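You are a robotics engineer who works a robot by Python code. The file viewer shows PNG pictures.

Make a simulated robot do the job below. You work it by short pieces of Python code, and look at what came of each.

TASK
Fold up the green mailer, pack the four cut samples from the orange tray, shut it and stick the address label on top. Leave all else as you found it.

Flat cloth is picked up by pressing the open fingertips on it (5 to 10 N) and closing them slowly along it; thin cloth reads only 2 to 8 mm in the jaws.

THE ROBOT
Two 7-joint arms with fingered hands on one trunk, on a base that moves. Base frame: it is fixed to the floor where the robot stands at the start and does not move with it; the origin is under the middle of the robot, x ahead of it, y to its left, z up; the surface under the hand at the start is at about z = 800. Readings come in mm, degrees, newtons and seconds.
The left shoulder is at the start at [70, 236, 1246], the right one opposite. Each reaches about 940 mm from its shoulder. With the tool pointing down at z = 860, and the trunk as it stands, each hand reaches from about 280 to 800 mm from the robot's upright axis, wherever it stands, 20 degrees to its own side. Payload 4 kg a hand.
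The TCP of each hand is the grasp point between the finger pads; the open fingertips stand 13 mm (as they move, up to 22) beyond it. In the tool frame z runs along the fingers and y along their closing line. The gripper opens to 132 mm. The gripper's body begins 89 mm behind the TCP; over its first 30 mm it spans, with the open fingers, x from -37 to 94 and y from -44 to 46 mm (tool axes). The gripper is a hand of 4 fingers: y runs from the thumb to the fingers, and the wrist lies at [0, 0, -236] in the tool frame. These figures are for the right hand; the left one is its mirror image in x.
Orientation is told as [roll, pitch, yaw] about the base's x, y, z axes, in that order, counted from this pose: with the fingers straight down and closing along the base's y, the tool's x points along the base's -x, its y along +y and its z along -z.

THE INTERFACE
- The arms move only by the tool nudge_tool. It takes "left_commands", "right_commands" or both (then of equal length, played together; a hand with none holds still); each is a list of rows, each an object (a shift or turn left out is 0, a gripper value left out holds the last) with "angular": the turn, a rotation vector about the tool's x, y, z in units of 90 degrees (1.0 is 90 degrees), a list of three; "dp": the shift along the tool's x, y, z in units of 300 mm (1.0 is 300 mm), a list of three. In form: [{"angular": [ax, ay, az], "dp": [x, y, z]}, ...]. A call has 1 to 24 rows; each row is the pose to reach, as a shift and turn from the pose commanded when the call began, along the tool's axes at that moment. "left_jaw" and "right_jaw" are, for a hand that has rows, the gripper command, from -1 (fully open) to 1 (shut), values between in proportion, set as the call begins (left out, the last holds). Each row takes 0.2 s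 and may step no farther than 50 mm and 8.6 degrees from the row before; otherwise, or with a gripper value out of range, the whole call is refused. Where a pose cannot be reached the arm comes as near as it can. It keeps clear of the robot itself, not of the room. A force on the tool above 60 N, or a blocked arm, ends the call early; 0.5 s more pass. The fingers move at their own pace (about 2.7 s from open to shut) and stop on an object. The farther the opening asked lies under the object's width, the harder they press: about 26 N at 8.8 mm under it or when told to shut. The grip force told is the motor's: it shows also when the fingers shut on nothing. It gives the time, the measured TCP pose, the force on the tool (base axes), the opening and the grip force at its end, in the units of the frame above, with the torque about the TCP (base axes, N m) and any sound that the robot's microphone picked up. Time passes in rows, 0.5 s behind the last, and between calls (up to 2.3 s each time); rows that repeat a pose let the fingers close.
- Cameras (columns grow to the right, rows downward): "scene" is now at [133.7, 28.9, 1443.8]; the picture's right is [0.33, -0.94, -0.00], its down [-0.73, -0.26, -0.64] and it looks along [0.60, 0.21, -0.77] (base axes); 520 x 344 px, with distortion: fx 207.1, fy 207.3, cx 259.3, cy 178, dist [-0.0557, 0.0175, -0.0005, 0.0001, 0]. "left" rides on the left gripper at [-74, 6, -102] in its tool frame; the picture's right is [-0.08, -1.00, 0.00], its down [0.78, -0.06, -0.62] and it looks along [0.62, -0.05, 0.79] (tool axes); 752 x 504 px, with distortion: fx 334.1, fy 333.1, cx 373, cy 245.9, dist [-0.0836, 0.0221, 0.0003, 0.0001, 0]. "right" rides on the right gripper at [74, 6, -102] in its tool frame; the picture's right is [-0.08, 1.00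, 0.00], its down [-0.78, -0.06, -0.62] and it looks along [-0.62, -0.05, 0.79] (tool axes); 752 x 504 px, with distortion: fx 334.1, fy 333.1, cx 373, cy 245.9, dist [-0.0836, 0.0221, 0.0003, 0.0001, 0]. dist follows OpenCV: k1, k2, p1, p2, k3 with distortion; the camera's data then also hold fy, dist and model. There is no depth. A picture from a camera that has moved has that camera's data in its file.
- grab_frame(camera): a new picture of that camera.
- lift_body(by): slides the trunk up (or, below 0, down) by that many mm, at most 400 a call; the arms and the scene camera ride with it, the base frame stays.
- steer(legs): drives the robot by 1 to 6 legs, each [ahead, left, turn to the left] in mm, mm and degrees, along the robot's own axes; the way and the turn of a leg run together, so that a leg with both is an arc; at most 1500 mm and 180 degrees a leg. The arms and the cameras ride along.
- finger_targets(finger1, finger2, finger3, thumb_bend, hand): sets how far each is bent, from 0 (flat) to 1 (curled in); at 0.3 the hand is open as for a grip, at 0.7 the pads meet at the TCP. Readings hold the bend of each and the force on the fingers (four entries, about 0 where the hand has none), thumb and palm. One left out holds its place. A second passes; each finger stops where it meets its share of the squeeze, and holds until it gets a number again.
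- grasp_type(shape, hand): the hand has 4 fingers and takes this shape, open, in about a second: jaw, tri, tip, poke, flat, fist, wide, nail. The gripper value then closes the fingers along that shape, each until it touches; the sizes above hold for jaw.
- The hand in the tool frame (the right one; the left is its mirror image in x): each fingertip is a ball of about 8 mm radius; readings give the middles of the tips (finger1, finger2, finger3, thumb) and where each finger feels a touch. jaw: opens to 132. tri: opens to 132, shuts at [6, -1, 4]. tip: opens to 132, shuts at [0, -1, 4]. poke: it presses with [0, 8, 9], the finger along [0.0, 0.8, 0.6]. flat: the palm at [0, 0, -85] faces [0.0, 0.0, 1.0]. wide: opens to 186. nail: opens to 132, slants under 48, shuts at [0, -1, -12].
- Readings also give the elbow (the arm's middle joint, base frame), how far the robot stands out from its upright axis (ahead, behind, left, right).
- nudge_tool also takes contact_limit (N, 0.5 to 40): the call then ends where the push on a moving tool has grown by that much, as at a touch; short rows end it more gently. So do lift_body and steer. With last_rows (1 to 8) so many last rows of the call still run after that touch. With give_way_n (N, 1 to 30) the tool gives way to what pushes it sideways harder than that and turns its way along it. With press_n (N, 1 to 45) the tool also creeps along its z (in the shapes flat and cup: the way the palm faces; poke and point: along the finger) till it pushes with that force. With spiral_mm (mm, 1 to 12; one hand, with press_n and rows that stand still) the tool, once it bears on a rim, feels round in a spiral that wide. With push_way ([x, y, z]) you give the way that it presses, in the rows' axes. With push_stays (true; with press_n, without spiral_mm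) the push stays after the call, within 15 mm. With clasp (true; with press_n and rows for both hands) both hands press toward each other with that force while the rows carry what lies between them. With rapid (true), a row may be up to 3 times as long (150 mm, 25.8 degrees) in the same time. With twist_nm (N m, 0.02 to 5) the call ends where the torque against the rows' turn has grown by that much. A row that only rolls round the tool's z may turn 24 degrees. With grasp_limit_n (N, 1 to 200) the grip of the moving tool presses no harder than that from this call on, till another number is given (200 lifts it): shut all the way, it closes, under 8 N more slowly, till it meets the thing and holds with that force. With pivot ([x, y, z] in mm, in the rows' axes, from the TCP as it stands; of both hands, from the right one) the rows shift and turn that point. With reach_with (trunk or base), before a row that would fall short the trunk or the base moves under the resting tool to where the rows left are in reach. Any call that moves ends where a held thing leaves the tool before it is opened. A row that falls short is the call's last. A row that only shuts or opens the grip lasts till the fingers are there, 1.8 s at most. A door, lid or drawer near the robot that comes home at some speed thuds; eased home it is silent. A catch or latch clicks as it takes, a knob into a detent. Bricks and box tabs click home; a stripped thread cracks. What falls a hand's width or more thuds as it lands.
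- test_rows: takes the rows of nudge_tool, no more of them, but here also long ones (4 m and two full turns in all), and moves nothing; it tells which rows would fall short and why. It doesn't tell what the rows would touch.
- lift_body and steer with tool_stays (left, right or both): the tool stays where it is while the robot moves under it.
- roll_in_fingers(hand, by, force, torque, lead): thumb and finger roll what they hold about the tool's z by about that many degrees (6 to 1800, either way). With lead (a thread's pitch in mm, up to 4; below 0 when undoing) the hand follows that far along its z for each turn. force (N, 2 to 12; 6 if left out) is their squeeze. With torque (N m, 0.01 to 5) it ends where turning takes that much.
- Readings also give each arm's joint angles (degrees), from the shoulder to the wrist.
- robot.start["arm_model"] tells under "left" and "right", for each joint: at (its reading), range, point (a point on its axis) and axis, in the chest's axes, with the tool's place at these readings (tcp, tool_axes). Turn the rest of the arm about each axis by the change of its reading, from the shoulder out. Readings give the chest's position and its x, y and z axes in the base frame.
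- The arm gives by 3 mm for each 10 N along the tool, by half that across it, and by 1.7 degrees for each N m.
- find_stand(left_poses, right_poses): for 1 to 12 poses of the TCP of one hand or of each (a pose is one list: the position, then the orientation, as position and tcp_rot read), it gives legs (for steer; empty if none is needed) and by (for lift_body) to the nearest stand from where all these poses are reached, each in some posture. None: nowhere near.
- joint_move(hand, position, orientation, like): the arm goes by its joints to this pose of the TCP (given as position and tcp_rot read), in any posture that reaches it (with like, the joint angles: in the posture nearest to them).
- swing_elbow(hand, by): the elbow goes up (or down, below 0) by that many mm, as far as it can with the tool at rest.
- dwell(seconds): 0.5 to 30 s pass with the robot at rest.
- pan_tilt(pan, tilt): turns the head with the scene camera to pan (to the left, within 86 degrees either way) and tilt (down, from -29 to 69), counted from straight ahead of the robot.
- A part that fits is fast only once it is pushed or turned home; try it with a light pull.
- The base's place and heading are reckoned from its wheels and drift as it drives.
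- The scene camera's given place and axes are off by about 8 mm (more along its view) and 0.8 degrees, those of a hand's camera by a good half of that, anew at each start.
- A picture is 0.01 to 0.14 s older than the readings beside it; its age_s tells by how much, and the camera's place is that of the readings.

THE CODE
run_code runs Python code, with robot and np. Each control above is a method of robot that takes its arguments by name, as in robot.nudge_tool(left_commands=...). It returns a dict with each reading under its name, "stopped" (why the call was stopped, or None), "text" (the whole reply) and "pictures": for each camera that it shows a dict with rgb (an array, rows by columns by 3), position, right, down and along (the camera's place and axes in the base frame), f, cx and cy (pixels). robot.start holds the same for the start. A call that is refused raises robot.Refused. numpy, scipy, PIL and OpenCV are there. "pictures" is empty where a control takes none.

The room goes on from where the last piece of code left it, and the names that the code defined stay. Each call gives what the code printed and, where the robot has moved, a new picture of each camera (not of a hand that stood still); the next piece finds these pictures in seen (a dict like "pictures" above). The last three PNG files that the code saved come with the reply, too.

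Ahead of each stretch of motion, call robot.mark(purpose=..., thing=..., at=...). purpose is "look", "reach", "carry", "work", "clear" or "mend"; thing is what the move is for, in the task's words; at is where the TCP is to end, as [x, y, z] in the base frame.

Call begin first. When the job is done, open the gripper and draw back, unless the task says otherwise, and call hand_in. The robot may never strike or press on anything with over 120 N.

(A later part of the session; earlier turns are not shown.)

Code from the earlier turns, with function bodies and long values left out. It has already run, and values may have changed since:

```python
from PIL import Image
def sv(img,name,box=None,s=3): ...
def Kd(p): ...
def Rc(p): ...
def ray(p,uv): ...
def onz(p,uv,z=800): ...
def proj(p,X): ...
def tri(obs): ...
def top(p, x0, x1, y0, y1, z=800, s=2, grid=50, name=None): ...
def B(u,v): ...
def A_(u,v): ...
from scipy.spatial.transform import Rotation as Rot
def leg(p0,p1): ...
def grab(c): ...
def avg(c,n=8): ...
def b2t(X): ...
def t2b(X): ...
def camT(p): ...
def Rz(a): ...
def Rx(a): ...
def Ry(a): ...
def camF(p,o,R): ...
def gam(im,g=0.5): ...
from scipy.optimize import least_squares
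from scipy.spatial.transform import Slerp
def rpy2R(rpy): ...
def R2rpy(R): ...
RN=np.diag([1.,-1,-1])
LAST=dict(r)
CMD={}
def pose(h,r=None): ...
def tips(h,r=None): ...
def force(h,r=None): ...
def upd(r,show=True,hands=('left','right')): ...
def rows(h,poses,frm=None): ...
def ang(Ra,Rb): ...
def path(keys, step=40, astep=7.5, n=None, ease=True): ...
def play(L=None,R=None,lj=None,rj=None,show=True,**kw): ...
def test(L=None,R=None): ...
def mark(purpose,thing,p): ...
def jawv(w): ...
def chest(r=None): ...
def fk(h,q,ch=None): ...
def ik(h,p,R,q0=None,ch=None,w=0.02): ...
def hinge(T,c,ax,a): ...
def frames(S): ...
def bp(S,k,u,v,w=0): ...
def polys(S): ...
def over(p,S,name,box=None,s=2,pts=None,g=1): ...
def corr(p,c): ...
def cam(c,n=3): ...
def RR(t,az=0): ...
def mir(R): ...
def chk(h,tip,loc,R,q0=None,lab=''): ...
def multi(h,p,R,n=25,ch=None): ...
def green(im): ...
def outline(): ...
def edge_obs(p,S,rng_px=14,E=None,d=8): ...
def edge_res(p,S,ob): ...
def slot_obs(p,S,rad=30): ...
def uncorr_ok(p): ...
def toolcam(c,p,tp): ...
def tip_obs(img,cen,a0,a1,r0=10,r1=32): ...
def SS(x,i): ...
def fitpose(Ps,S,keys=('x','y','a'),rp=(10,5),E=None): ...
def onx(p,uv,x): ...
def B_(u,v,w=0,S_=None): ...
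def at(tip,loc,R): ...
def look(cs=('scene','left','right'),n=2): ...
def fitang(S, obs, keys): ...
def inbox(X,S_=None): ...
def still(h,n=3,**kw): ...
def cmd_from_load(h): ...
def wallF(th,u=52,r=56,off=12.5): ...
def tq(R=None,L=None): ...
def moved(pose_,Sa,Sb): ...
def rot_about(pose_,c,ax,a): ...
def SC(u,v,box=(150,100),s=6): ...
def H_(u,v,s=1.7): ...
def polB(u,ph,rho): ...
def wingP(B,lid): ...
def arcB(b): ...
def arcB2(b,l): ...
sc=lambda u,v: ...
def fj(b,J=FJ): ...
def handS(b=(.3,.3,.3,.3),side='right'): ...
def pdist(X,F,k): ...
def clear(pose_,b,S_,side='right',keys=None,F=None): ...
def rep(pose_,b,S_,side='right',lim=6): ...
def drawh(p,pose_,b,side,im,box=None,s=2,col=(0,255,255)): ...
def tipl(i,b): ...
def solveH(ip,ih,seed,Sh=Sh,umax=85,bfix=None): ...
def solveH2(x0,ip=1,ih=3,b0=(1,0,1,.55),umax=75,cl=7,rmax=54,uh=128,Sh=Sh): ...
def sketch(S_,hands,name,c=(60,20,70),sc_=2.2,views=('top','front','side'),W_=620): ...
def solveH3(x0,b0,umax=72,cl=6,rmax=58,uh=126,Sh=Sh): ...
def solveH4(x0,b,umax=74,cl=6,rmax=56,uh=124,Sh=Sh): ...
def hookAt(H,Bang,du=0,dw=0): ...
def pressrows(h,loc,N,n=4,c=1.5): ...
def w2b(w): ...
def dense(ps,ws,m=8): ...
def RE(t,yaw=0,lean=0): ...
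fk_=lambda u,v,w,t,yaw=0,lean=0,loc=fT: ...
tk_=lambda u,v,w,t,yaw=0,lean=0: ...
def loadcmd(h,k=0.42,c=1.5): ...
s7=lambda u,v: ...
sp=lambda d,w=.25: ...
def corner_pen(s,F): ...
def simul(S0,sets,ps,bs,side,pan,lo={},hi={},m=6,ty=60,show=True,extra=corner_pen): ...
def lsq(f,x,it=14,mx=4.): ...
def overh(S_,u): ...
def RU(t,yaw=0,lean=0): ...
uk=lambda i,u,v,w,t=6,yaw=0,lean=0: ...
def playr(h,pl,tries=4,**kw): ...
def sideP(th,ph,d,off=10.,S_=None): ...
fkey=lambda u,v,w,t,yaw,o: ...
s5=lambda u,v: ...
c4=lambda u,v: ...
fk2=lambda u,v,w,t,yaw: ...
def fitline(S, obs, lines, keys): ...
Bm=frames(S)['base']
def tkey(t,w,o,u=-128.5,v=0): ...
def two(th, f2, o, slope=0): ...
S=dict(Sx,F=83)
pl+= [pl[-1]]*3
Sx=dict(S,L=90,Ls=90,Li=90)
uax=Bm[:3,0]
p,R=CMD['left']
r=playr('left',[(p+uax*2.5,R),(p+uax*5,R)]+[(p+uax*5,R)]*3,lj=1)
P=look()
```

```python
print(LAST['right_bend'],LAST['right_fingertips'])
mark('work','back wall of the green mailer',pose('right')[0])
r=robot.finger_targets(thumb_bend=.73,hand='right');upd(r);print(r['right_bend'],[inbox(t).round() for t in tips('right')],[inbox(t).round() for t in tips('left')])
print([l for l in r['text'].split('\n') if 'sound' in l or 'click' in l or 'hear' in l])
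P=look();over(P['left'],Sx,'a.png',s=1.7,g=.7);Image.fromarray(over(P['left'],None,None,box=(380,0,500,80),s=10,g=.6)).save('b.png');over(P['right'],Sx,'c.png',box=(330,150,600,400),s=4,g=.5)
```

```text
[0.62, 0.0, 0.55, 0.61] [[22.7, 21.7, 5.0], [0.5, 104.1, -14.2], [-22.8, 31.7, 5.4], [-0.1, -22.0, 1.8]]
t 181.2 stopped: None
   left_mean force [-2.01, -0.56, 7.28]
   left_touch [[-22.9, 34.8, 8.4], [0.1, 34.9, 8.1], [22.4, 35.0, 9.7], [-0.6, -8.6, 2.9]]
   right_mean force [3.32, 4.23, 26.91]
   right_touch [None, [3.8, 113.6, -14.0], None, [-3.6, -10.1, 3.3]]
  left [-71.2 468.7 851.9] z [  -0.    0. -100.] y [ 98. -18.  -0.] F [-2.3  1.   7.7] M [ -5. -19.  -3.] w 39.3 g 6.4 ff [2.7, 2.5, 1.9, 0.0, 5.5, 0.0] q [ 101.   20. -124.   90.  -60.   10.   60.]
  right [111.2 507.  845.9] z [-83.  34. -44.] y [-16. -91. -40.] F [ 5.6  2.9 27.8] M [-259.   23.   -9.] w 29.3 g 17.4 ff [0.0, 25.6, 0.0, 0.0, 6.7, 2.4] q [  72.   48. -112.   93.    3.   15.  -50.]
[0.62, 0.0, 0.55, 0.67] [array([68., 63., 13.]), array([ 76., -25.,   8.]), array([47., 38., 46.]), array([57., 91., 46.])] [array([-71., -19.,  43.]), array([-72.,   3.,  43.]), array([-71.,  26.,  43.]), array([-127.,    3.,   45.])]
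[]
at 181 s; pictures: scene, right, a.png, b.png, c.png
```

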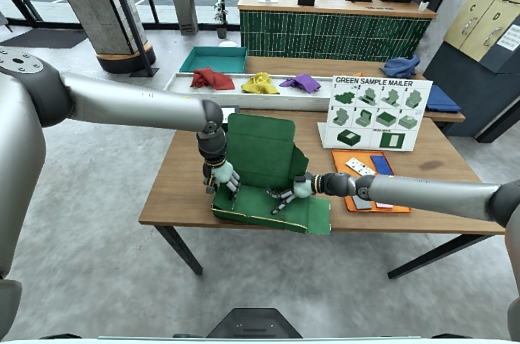

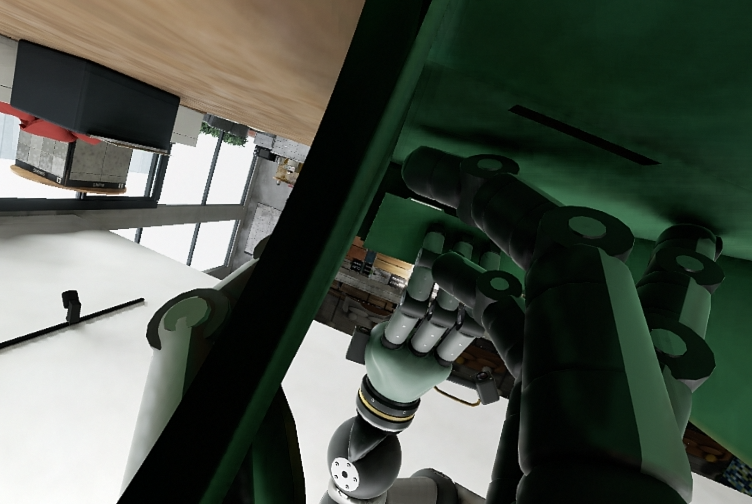

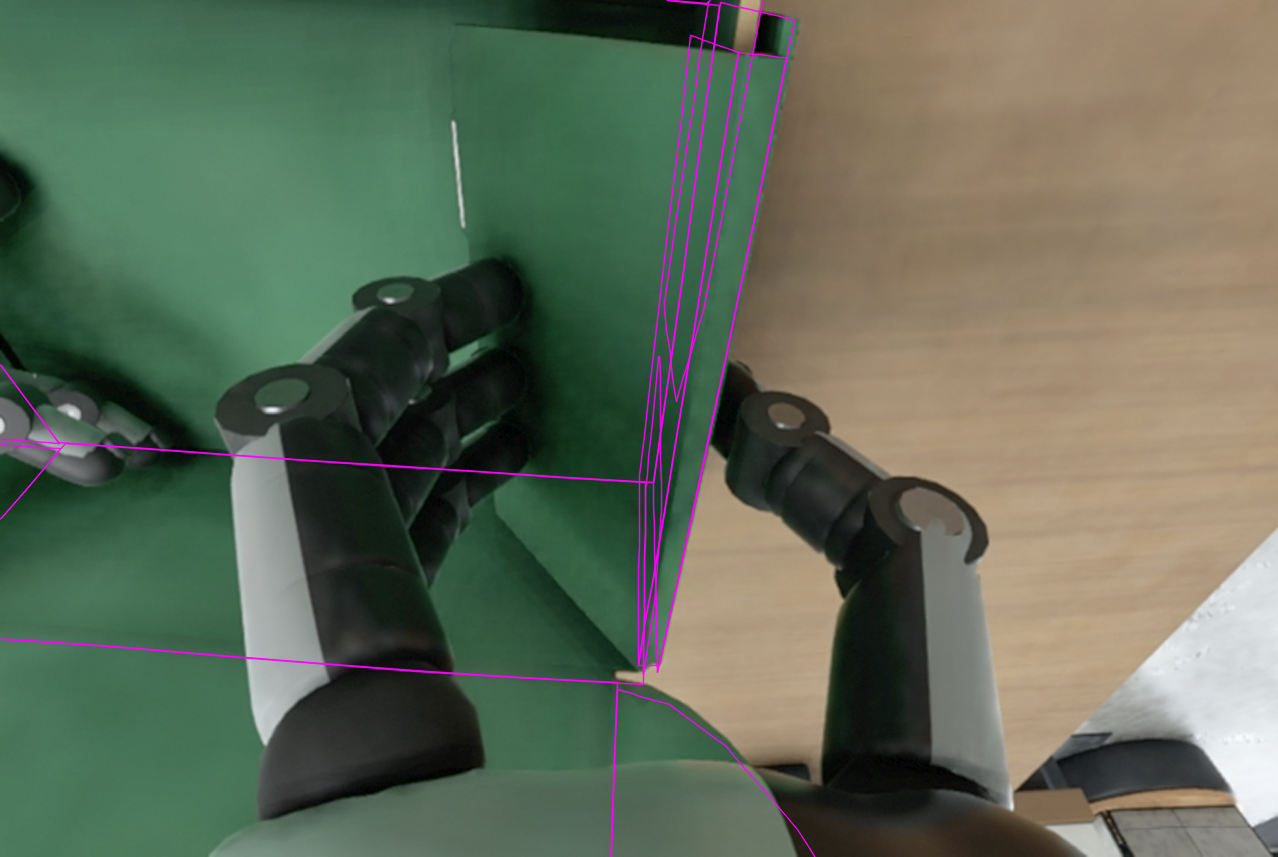

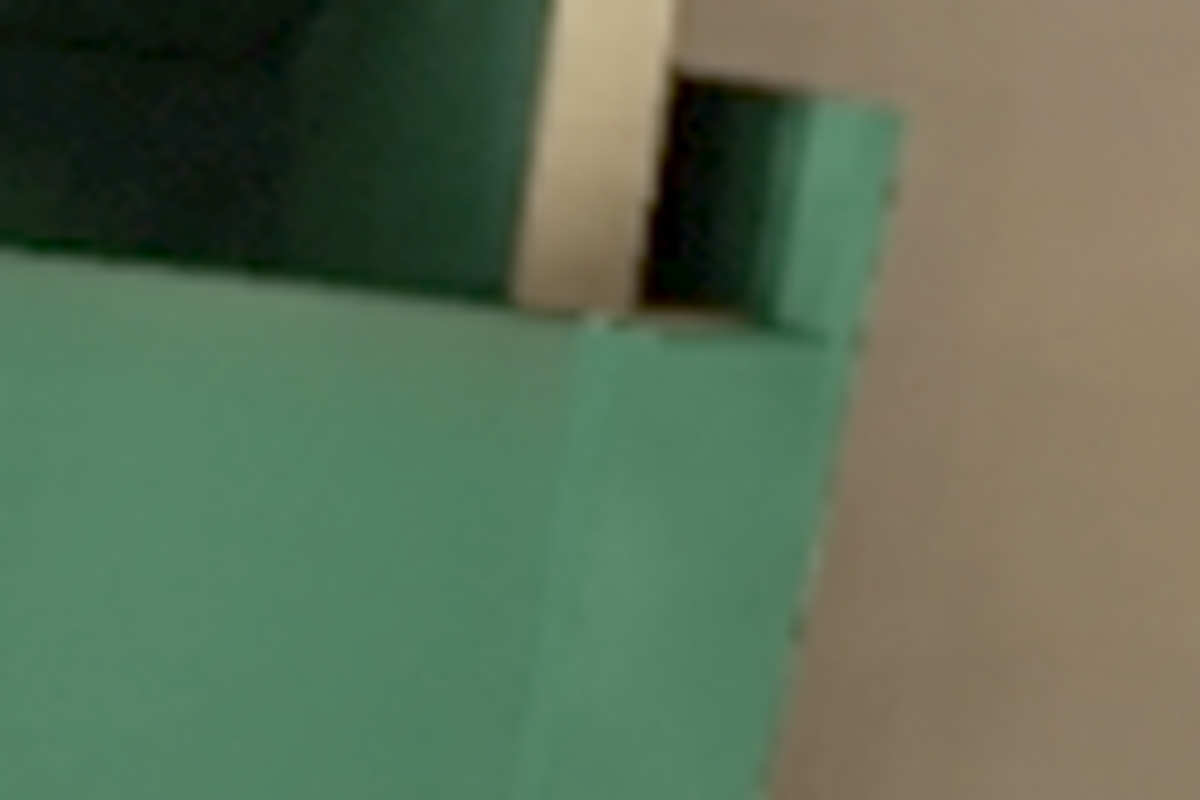

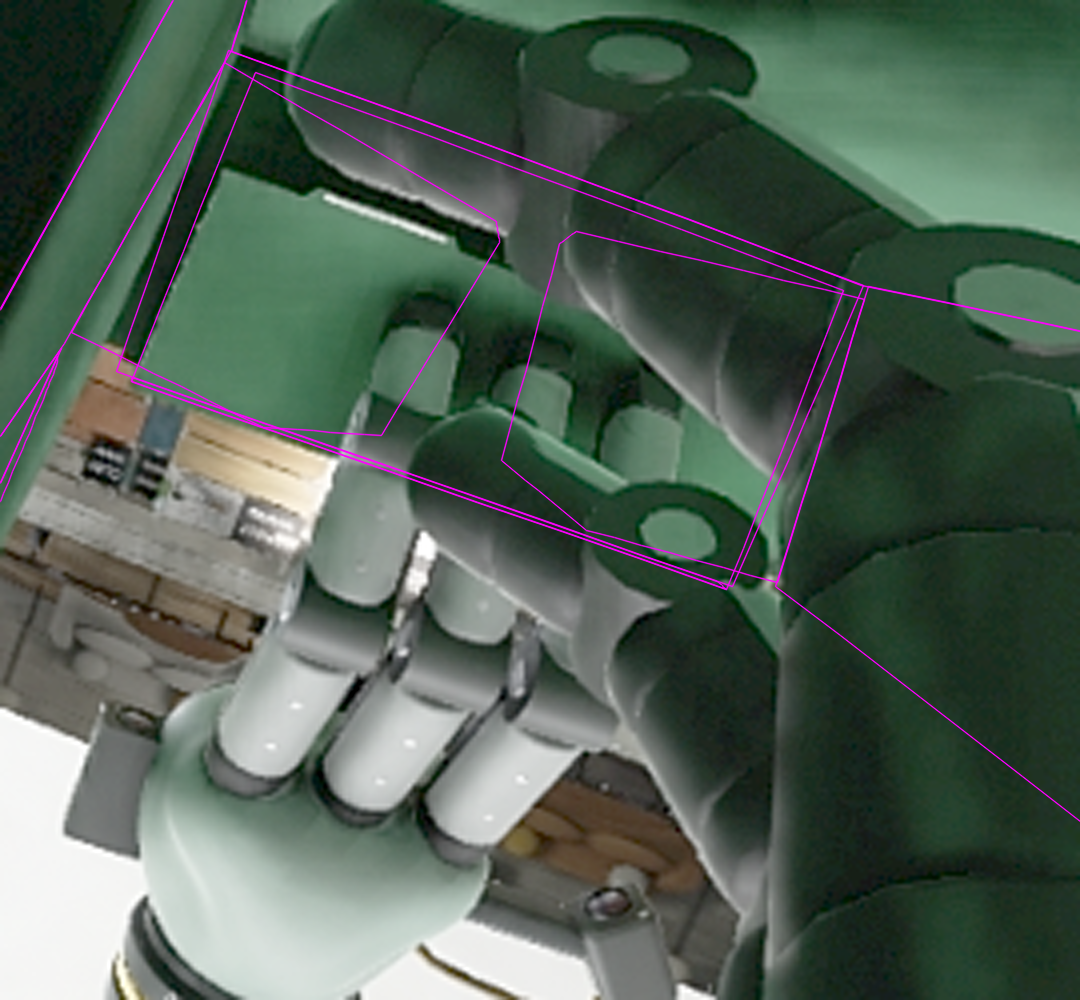

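```python
Pr=cam('right',8);Ps=cam('scene',8)
bx=(345,225,385,265)
a=over(Pr,None,None,box=bx,s=16,g=.55);b=over(Pr,dict(Sx,Ls=70,Li=70,B=86),None,box=bx,s=16,g=.55);Image.fromarray(np.hstack([a,b])).save('a.png')
bx=(205,195,265,235)
a=over(Ps,None,None,box=bx,s=14,g=.7);b=over(Ps,dict(Sx,Ls=70,Li=70,B=86),None,box=bx,s=14,g=.7);Image.fromarray(np.vstack([a,b])).save('b.png')
Pl=cam('left',6);Image.fromarray(over(Pl,None,None,box=(340,360,420,420),s=14,g=.55)).save('c.png')
```

```text
at 181 s; pictures: a.png, b.png, c.png
```

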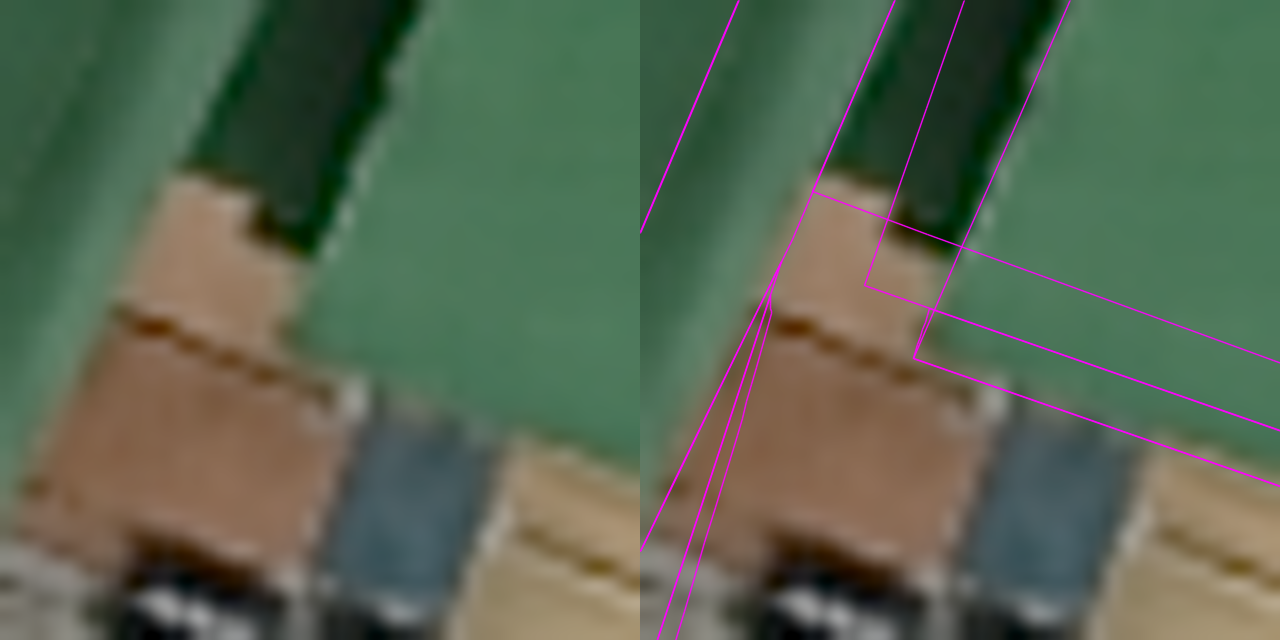

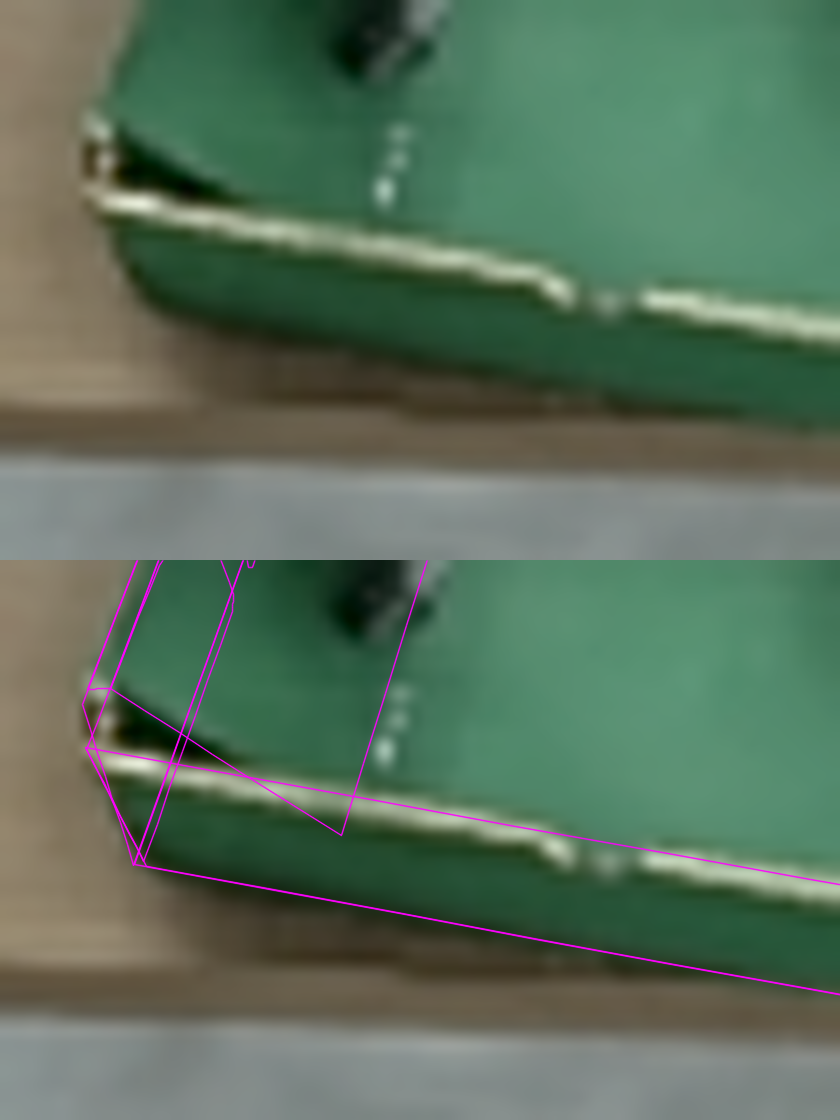

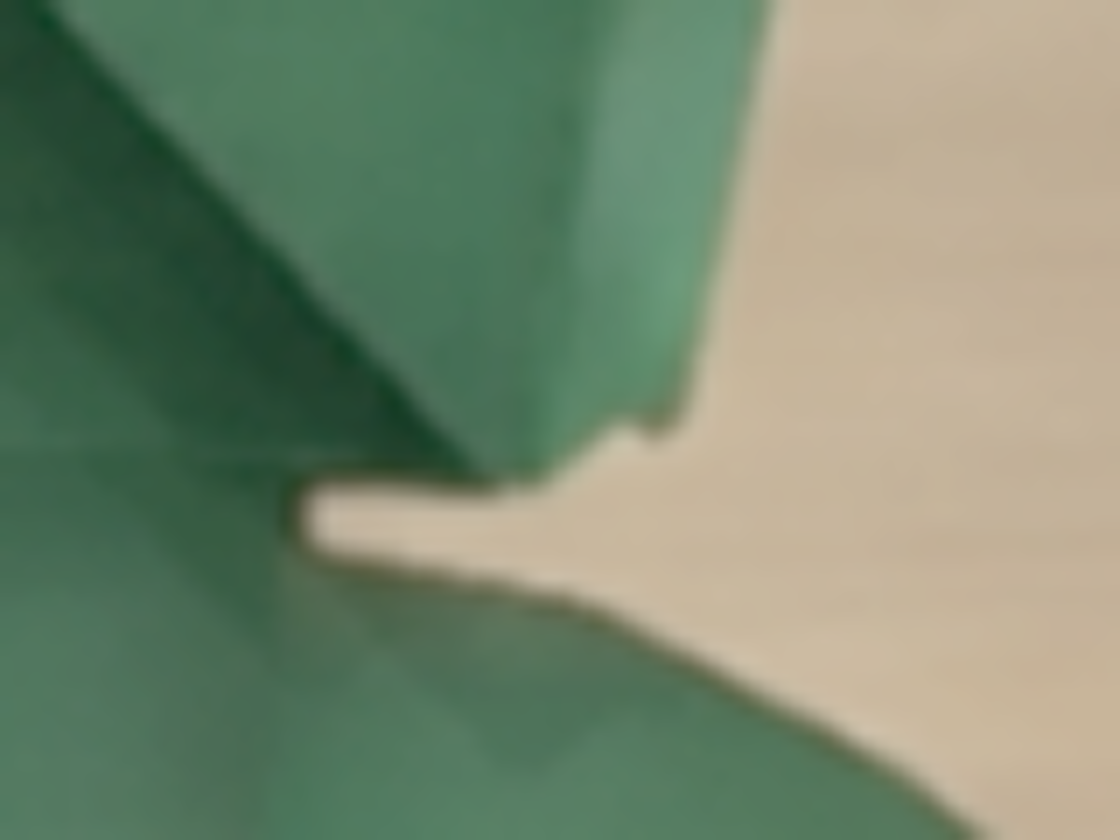

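```python
S=dict(S,L=90,Ls=50,Li=89,F=81,B=86,eFL=92,eBL=92)
KS2=['B','lid','wR','eBR','F','eFR','base','R','Ri']
def solveS(x0,fi=1,rmax=66,umax=112,emax=15,b0=(.62,0,.55,.3),cl=4):
    def un(x):
        b=np.array(b0,float);b[3]=np.clip(x[6],0,.7);b[fi]=np.clip(x[7],0,.7)
        s=dict(S,F=90,B=90,lid=3,eFR=np.clip(x[8]*100,0,emax),eBR=np.clip(x[9]*100,0,emax),wR=np.clip(x[10]*100,52,64))
        return (B_(*(x[3:6]*100)),Bm[:3,:3]@Rot.from_rotvec(x[:3]).as_matrix()),b,s
    nm='f%d'%(fi+1)
    def f(x):
        ps,b,s=un(x);F=frames(s);o,N=clear(ps,b,s,keys=KS2,F=F);r=[]
        for k,d in o.items():
            lim=np.full(len(d),float(cl))
            if k in('B','eBR'): lim[np.isin(N,['thT','thd','thm'])]=0
            if k in('F','eFR'): lim[np.isin(N,[nm+'T',nm+'d',nm+'m'])]=0
            r.append(2*np.minimum(0,d-lim))
        tp=inbox(ps[0]+ps[1]@tipl(fi,b));th=inbox(ps[0]+ps[1]@tipl(3,b))
        e=[3*(tp[1]+88.5),3*(th[1]-88.5),max(0,tp[0]-umax),max(0,th[0]-umax),max(0,tp[2]-rmax),max(0,th[2]-rmax),2*(1+ps[1][2,2]),40*min(0,x[6]),40*min(0,x[7])]
        return np.concatenate(r+[e])
    z=least_squares(f,x0,diff_step=1e-3,max_nfev=80,x_scale=.1);ps,b,s=un(z.x)
    print('cost %.0f'%z.cost,b.round(2),[round(s[k]) for k in('eFR','eBR','wR')],'f',inbox(ps[0]+ps[1]@tipl(fi,b)).round(),'th',inbox(ps[0]+ps[1]@tipl(3,b)).round(),'z',(Bm[:3,:3].T@ps[1][:,2]).round(2),'y',(Bm[:3,:3].T@ps[1][:,1]).round(2));print('    ',rep(ps,b,s,lim=3))
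    return ps,b,s
print(inbox(pose('right')[0]),(Bm[:3,:3].T@pose('right')[1]).round(2))
def Rst(t,yaw=0,roll=0): return Rz(yaw)@Ry(t)@RN@Rz(roll)
SOL=[]
for t,em in((55,15),(40,15),(55,50)):
    x0=np.r_[Rot.from_matrix(Rst(t)).as_rotvec(),1.0,.01,.6,.15,.12,.08,.08,.55]
    SOL.append(solveS(x0,emax=em))
```

```text
[61.8 74.1 42.4] [[ 0.5  0.  -0.9]
 [ 0.3 -0.9  0.2]
 [-0.8 -0.4 -0.4]]
cost 67 [0.6 0.  0.6 0.3] [15, 15, 52] f [118. -89.  73.] th [115.  89.  67.] z [-0.7  0.1 -0.7] y [-0.1 -1.  -0. ]
     F/f2T 1, F/f2d -1, B/thT 1, B/thd -1, eBR/thT 1, eBR/thd -1, eFR/f2T 1, eFR/f2d -2
cost 67 [0.6 0.  0.6 0.3] [15, 15, 52] f [117. -89.  73.] th [115.  89.  67.] z [-0.7  0.1 -0.7] y [-0.1 -1.  -0. ]
     F/f2T 1, F/f2d -1, B/thT 1, B/thd -1, eBR/thT 1, eBR/thd -1, eFR/f2T 1, eFR/f2d -2
cost 47 [0.6 0.3 0.6 0. ] [11, 50, 52] f [115. -89.  69.] th [119.  89.  67.] z [-0.8 -0.1 -0.6] y [ 0.1 -1.   0.1]
     F/f2T 1, F/f2d -1, B/thT 1, B/thd -1, eBR/thT 2, eBR/thd -1, eFR/f2T 1, eFR/f2d -1
at 181 s; pictures: none, as the robot has not moved
```

```python
def stpose(t,u,w,yaw=0,v=0):
    R=Bm[:3,:3]@Rst(t,yaw);mid=(tipl(1,(0,.16,0,0))+tipl(3,(0,0,0,.16)))/2
    return at(B_(u,v,w),mid,R)
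for t,u,w in((48,106,62),(52,104,60),(45,108,64),(56,102,58)):
    ps=stpose(t,u,w);print('---',t,u,w)
    bs=[np.array([.62,b,.55,b]) for b in(0,.04,.08,.12,.16,.2)]
    print(rep(ps,bs[0],dict(S,F=81,B=81,lid=3),lim=5))
    o=simul(dict(S,F=81,B=81,lid=3),{'F':66,'B':66,'eFR':0,'eBR':0,'wR':52},[ps]*6,bs,'right',['F','B','eFR','eBR','wR'],m=3,lo={'F':81,'B':81})
```

```text
--- 48 106 62
F/f2d -3, B/thT 5, B/thd -4, lid/thd 2, eBR/thd -5, eFR/f2d -5, wR/body 5, wR/thd 1, wR/thm -0, wR/thp 4
0 [103.  -1.  60.] {'F': 90, 'B': 90, 'eFR': 7, 'eBR': 7, 'wR': 55} | eBR/thd -0, eFR/f2d -0, wR/body 0
1 [103.  -1.  60.] {'F': 93, 'B': 92, 'eFR': 11, 'eBR': 10, 'wR': 52} | F/f2d 1, B/thd 1, eBR/thd -0, eFR/f2d -0, wR/body 1
2 [103.  -1.  60.] {'F': 94, 'B': 94, 'eFR': 20, 'eBR': 19, 'wR': 52} | F/f2d -1, B/thd -1, eBR/thd -1, eFR/f2d -1, eFR/f2m 1
3 [103.  -1.  60.] {'F': 96, 'B': 96, 'eFR': 21, 'eBR': 21, 'wR': 55} | F/f2d -2, B/thd -2, eBR/thd -2, eBR/thm 1, eFR/f1m 1, eFR/f2d -2, eFR/f2m 0, wR/body 0
4 [103.  -1.  60.] {'F': 98, 'B': 98, 'eFR': 18, 'eBR': 19, 'wR': 56} | F/f2d -2, B/thd -2, eBR/thd -2, eBR/thm 0, eFR/f1m 0, eFR/f2d -2, eFR/f2m -0, wR/body 0
set {'F': 66, 'B': 66, 'eFR': 0, 'eBR': 0, 'wR': 52}
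--- 52 104 60
F/f2d -5, B/thd -5, lid/thd 2, eBR/thd -7, eBR/thm 4, eFR/f2d -7, eFR/f2m 4, wR/thd 1, wR/thm 0
0 [101.  -1.  58.] {'F': 92, 'B': 92, 'eFR': 17, 'eBR': 16, 'wR': 52} | eBR/thd 1, eBR/thm -0, eFR/f2d 1, eFR/f2m -1
1 [101.  -1.  58.] {'F': 93, 'B': 93, 'eFR': 25, 'eBR': 25, 'wR': 52} | F/f2d -0, B/thd -0, eBR/thd -1, eBR/thm -1, eFR/f1m 0, eFR/f1p 0, eFR/f2d -1, eFR/f2m -1
2 [101.  -1.  58.] {'F': 95, 'B': 95, 'eFR': 24, 'eBR': 30, 'wR': 52} | F/f2d -1, B/thd -1, eBR/thd -2, eBR/thm -1, eFR/f1m -0, eFR/f1p 0, eFR/f2d -1, eFR/f2m -1
3 [101.  -1.  58.] {'F': 97, 'B': 96, 'eFR': 21, 'eBR': 28, 'wR': 52} | F/f2d -2, B/thd -2, eBR/thd -2, eBR/thm -1, eFR/f1m -0, eFR/f1p 0, eFR/f2d -2, eFR/f2m -2
4 [101.  -1.  58.] {'F': 99, 'B': 98, 'eFR': 18, 'eBR': 23, 'wR': 52} | F/f2d -3, F/f2m 1, B/thd -3, B/thm 0, eBR/thd -3, eBR/thm -2, eFR/f1m -0, eFR/f2d -3, eFR/f2m -3, wR/body 1
set {'F': 66, 'B': 66, 'eFR': 0, 'eBR': 0, 'wR': 52}
--- 45 108 64
F/f2T 5, F/f2d -2, B/thT 5, B/thd -2, lid/thd 3, eBR/thT 5, eBR/thd -2, eFR/f2T 5, eFR/f2d -2, wR/body 3, wR/thd 2, wR/thm -1, wR/thp 1
0 [106.  -1.  62.] {'F': 88, 'B': 88, 'eFR': 4, 'eBR': 2, 'wR': 58} | F/f2d 0, B/thd 0, eBR/thd -0, eFR/f2d -0, wR/body 0
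1 [106.  -1.  62.] {'F': 91, 'B': 91, 'eFR': 5, 'eBR': 3, 'wR': 56} | F/f2d 0, B/thd 0, eBR/thd 0, eFR/f2d -0, wR/body 0
2 [106.  -1.  62.] {'F': 93, 'B': 93, 'eFR': 10, 'eBR': 8, 'wR': 53} | F/f2d -0, B/thd -0, eBR/thd -0, eFR/f2d -0, wR/body 0
3 [106.  -1.  62.] {'F': 95, 'B': 95, 'eFR': 15, 'eBR': 13, 'wR': 58} | F/f2d -1, B/thd -1, eBR/thd -1, eFR/f2d -1, wR/body 0
4 [106.  -1.  62.] {'F': 97, 'B': 97, 'eFR': 19, 'eBR': 18, 'wR': 58} | F/f2d -2, B/thd -2, eBR/thd -2, eFR/f2d -2, wR/body 0
set {'F': 66, 'B': 66, 'eFR': 0, 'eBR': 0, 'wR': 52}
--- 56 102 58
F/f2d -6, B/thd -6, lid/thd 2, eBR/thd -8, eBR/thm 1, eFR/f2d -8, eFR/f2m 1, wR/thd 2, wR/thm 1
0 [99. -1. 56.] {'F': 89, 'B': 89, 'eFR': -50, 'eBR': -47, 'wR': 52} | F/f2d -2, B/thd -2, eBR/thd -8, eFR/f2d -8
1 [99. -1. 56.] {'F': 92, 'B': 92, 'eFR': -59, 'eBR': -57, 'wR': 52} | F/f2d -2, B/thd -2, eBR/thd -8, eFR/f2d -8
2 [99. -1. 56.] {'F': 94, 'B': 94, 'eFR': -60, 'eBR': -60, 'wR': 52} | F/f2d -3, F/f2m 1, B/thd -3, B/thm 1, eBR/thd -8, eBR/thm 1, eFR/f2d -9, eFR/f2m 0
3 [99. -1. 56.] {'F': 95, 'B': 95, 'eFR': -61, 'eBR': -61, 'wR': 52} | F/f2d -5, F/f2m -0, B/thd -4, B/thm -0, eBR/thd -9, eBR/thm -0, eFR/f2d -9, eFR/f2m -1
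4 [99. -1. 56.] {'F': 96, 'B': 96, 'eFR': -61, 'eBR': -61, 'wR': 52} | F/f2d -6, F/f2m -1, B/thd -6, B/thm -1, eBR/thd -10, eBR/thm -1, eFR/f2d -10, eFR/f2m -2
set {'F': 66, 'B': 66, 'eFR': -1, 'eBR': -1, 'wR': 52}
at 181 s; pictures: none, as the robot has not moved
```

```python
ps=stpose(46,107,70);pu=stpose(50,110,90,-4,6)
r0=loadcmd('right');r0m=pose('right')
Rk=Slerp([0,1],Rot.from_matrix([r0m[1],ps[1]]))
k1=(r0m[0]+Bm[:3,:3]@[16,-6,16],Rk(.35).as_matrix());k2=(B_(104,36,80),(Rot.from_rotvec(np.radians(-6)*Bm[:3,0])*Rk(.8)).as_matrix());k3=stpose(47,109,88,0,4)
pr=path([r0m,k1,k2,k3,ps],step=16,astep=6);print(len(pr))
b0=np.array([.62,0,.55,0])
for p_ in pr: print(inbox(p_[0]+p_[1]@tipl(1,b0)).round(),inbox(p_[0]+p_[1]@tipl(3,b0)).round(),end=' ; ')
print()
o=simul(dict(S,F=81,B=81,lid=3),{'F':66,'B':66,'lid':3,'eFR':0,'eBR':0,'wR':52},[r0m]+pr+[ps]*2,[b0]*(len(pr)+1)+[np.array([.62,b,.55,b]) for b in(.05,.1)],'right',['F','B','lid','eFR','eBR','wR'],m=4,lo={'F':81,'B':81})
CMD['right']=r0;print(tq(R=pr))
q,e=ik('right',*ps);print(q.round(),e)
```

```text
8
[ 82. -27.  23.] [ 79. 169.  92.] ; [ 91. -34.  40.] [ 87. 167.  93.] ; [102. -44.  61.] [ 98. 161.  92.] ; [112. -58.  80.] [109. 150.  89.] ; [115. -74.  92.] [114. 134.  88.] ; [116. -94.  94.] [116. 114.  93.] ; [ 115. -102.   92.] [115. 106.  92.] ; [ 114. -104.   76.] [114. 104.  77.] ; 
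0 [70. 72. 51.] {'F': 81, 'B': 81, 'lid': 4, 'eFR': 0, 'eBR': -6, 'wR': 68} | eBR/cam 0, wR/body -0
1 [79. 67. 59.] {'F': 81, 'B': 81, 'lid': 6, 'eFR': 0, 'eBR': 0, 'wR': 63} | wR/body 0
2 [90. 58. 68.] {'F': 81, 'B': 81, 'lid': 5, 'eFR': 0, 'eBR': 0, 'wR': 59} | wR/body 0
3 [101.  45.  77.] {'F': 81, 'B': 81, 'lid': 3, 'eFR': 0, 'eBR': 0, 'wR': 55} | wR/body 0
4 [105.  29.  82.] {'F': 81, 'B': 81, 'lid': 3, 'eFR': 0, 'eBR': 0, 'wR': 52} | 
5 [107.   9.  85.] {'F': 81, 'B': 81, 'lid': 3, 'eFR': 0, 'eBR': 0, 'wR': 52} | 
6 [106.   1.  83.] {'F': 81, 'B': 81, 'lid': 4, 'eFR': 0, 'eBR': 0, 'wR': 54} | wR/thp 0
7 [105.  -1.  68.] {'F': 81, 'B': 81, 'lid': 4, 'eFR': 0, 'eBR': 0, 'wR': 54} | F/f2d 1, B/thd -0, wR/thm 0, wR/thp 1
8 [105.  -1.  68.] {'F': 85, 'B': 86, 'lid': 1, 'eFR': 0, 'eBR': 0, 'wR': 57} | F/f2d -0, B/thd -0, eFR/f2d 0, wR/body 0
9 [105.  -1.  68.] {'F': 89, 'B': 90, 'lid': 4, 'eFR': 0, 'eBR': 0, 'wR': 55} | F/f2d -0, B/thd -0, eFR/f2d 0, wR/body 0
set {'F': 66, 'B': 66, 'lid': 3, 'eFR': 0, 'eBR': 0, 'wR': 52}
every row is in reach
[ 71.  55. -94. 107. -35.   9. -32.] 0.00047906885938278474
at 181 s; pictures: scene
```

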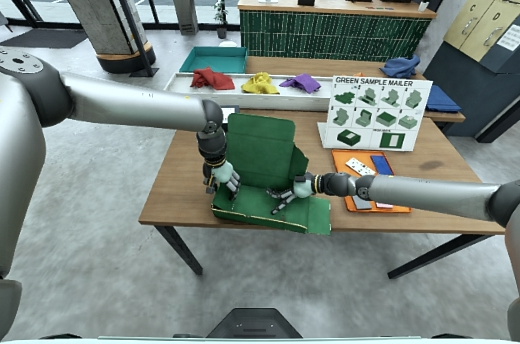

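```python
mark('reach','front and back wall of the green mailer',ps[0])
r=robot.finger_targets(thumb_bend=0.,hand='right');upd(r,False);print(r['right_fingertips'],force('right'))
CMD['right']=loadcmd('right',k=.3)
pr=path([CMD['right'],k1,k2,k3],step=18,astep=6.5)
r=playr('right',pr);print((inbox(pose('right')[0])-inbox(CMD['right'][0])).round(1),ang(pose('right')[1],CMD['right'][1]));CMD['right']=pose('right')
print([inbox(t).round() for t in tips('right')],[inbox(t).round() for t in tips('left')])
P=look();Sx=dict(S,B=81,lid=3)
over(P['right'],Sx,'a.png',s=1.7,g=.7);over(P['scene'],Sx,'b.png',box=(170,100,350,260),s=6)
```

```text
[[22.7, 21.7, 5.0], [-0.5, 104.9, -14.8], [-22.8, 31.7, 5.4], [-0.2, -76.0, 0.4]] [ 2.3  5.  26.1]
resume: stopped in row 3 (right hand): the held thing left the tool;
t 185.2 stopped: None
   left_touch [[-23.2, 32.1, 7.6], [0.6, 31.2, 8.1], [22.9, 31.7, 9.1], [-0.4, -5.3, 2.5]]
   right_touch [None, None, None, [-3.5, -82.8, -10.3]]
   right joints allow a turn about the tool's z of [210.0, -150.0]
  left [-72.6 467.9 852.2] z [   0.    0. -100.] y [ 98. -19.   0.] F [-1.8 -1.2  0.8] M [ -6. -21. -14.] w 34.0 g 26.2 ff [5.5, 5.7, 6.5, 0.1, 21.4, 0.0] q [ 101.   20. -124.   91.  -60.   10.   60.]
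  right [142.8 428.  889.3] z [-72.  14. -68.] y [-19. -98.  -0.] F [1.9 1.1 0.4] M [  4.   0. -16.] w 101.3 g 0.8 ff [0.0, 0.0, 0.1, 0.0, 1.9, 0.0] q [  86.   56. -111.  110.  -25.   11.  -27.]
[ 0.8 -0.8  0.1] 0.39232242392880656
[array([119., -19.,  66.]), array([ 117., -101.,   96.]), array([ 88., -29.,  99.]), array([113.,  95.,  91.])] [array([-77., -21.,  43.]), array([-75.,   2.,  44.]), array([-74.,  24.,  44.]), array([-123.,    3.,   47.])]
at 186 s; pictures: scene, right, left, a.png, b.png
```

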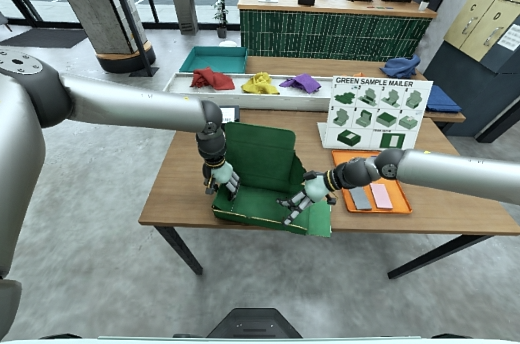

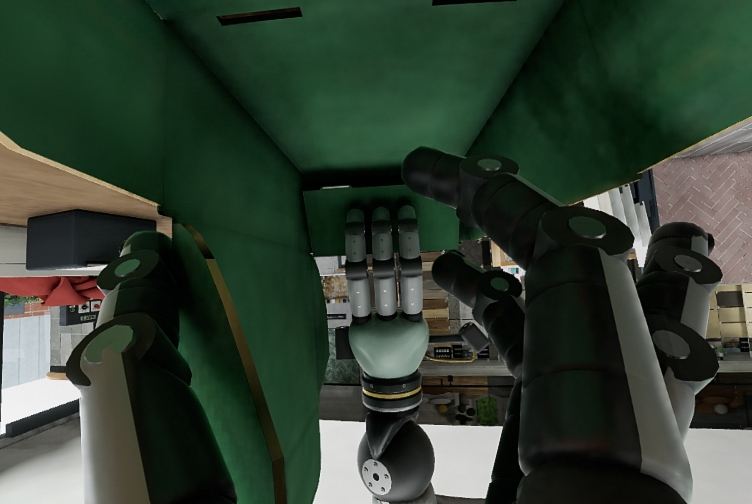

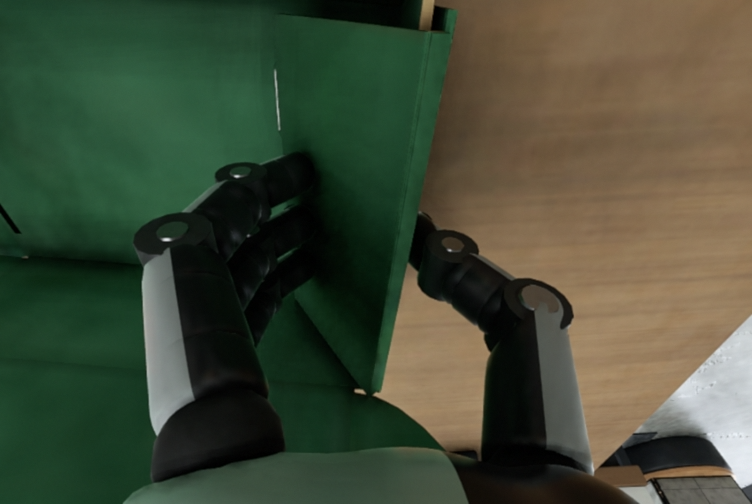

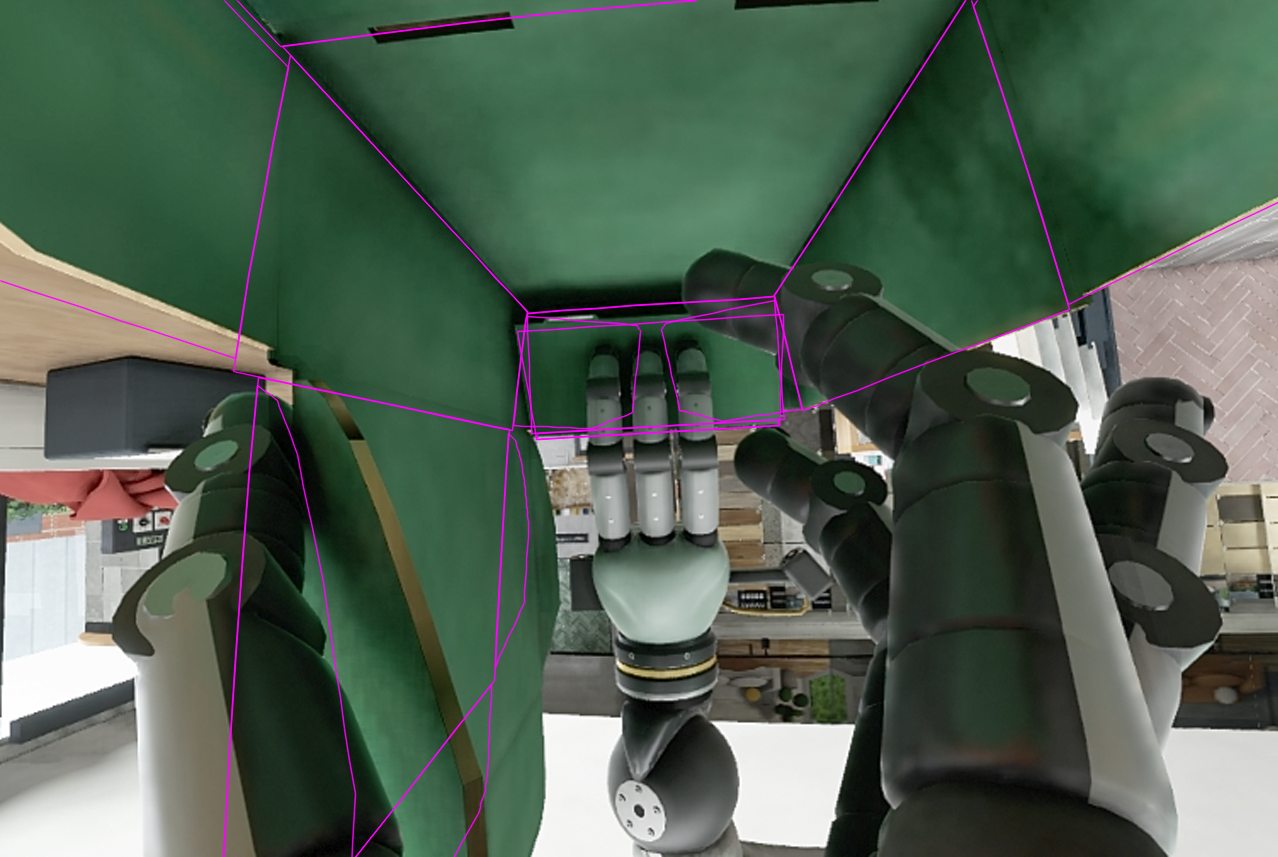

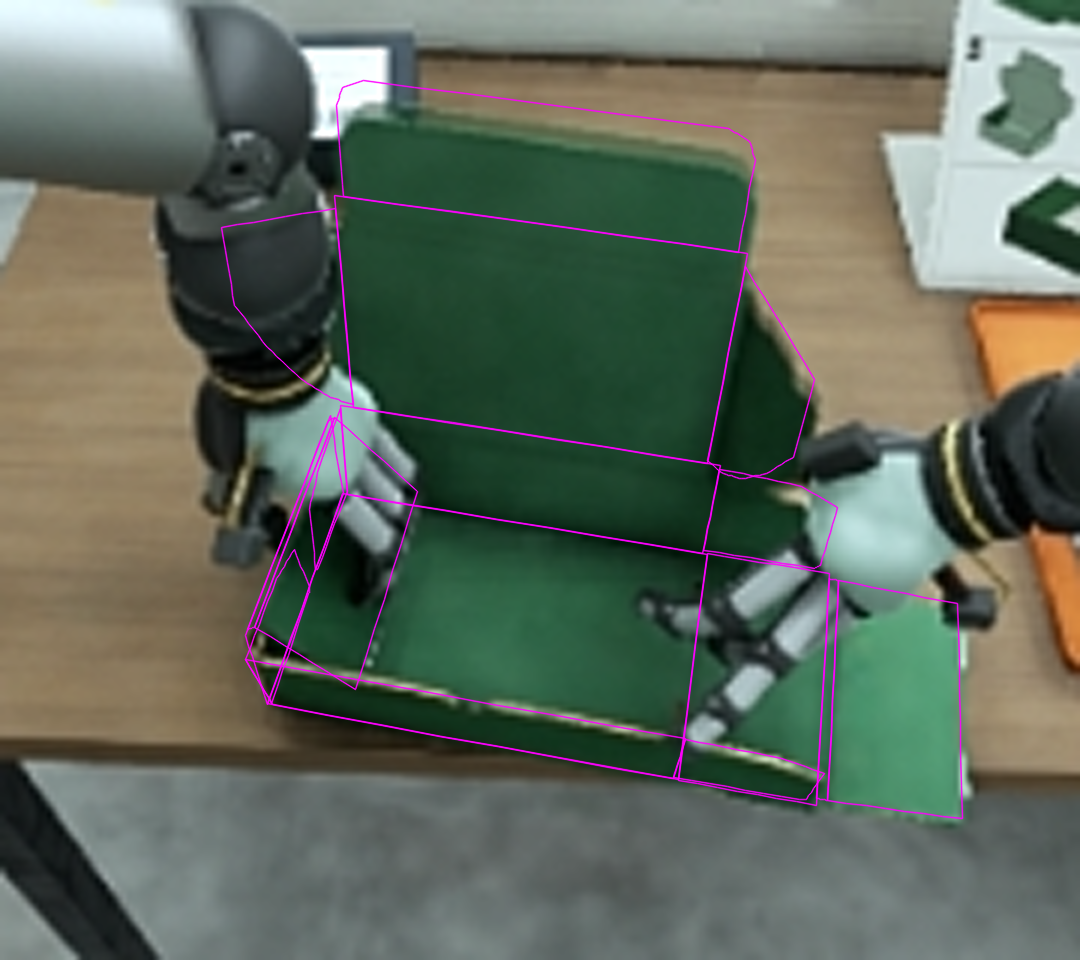

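```python
print(LAST['right_fingertips'],LAST['right_bend'])
ps=stpose(46,108,69,0,7);pr=path([CMD['right'],ps],n=3,ease=False)
mark('work','front and back wall of the green mailer',ps[0])
r=playr('right',pr,contact_limit=6)
print([inbox(t).round() for t in tips('right')],[inbox(t).round() for t in tips('left')])
print([l for l in r['text'].split('\n') if 'sound' in l or 'click' in l or 'hear' in l])
P=look();Sx=dict(S,B=86,lid=3)
over(P['right'],Sx,'a.png',s=1.7,g=.7);over(P['scene'],Sx,'b.png',box=(170,100,350,260),s=6)
```

```text
[[22.7, 21.7, 5.0], [-0.3, 103.5, -14.7], [-22.8, 31.7, 5.4], [0.1, -92.5, -7.2]] [0.62, 0.0, 0.55, 0.31]
t 186.9 stopped: None
   left_touch [[-22.3, 31.6, 7.8], [0.6, 32.2, 8.0], [23.3, 32.0, 8.6], [-0.4, -5.1, 2.2]]
   right_touch [None, [3.9, 98.2, -11.8], None, [-4.2, -71.0, -14.5]]
   right joints allow a turn about the tool's z of [210.0, -150.0]
  left [-72.5 468.1 852.2] z [   0.    0. -100.] y [ 98. -19.   0.] F [-1.6 -1.9  1. ] M [ -4. -22. -10.] w 34.2 g 25.5 ff [5.6, 5.6, 6.0, 0.1, 21.1, 0.1] q [ 101.   20. -124.   91.  -60.   10.   60.]
  right [141.6 432.4 869.7] z [-70.  14. -70.] y [-18. -98.  -1.] F [3.6 0.6 1.8] M [ -1.   5. -20.] w 92.7 g 1.6 ff [0.1, 0.8, 0.1, 0.0, 2.9, 0.0] q [  84.   54. -112.  107.  -25.   11.  -28.]
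[array([118., -15.,  46.]), array([116., -97.,  76.]), array([ 86., -25.,  79.]), array([106.,  90.,  67.])] [array([-76., -21.,  43.]), array([-75.,   2.,  44.]), array([-74.,  25.,  44.]), array([-123.,    3.,   47.])]
[]
at 187 s; pictures: scene, right, a.png, b.png
```

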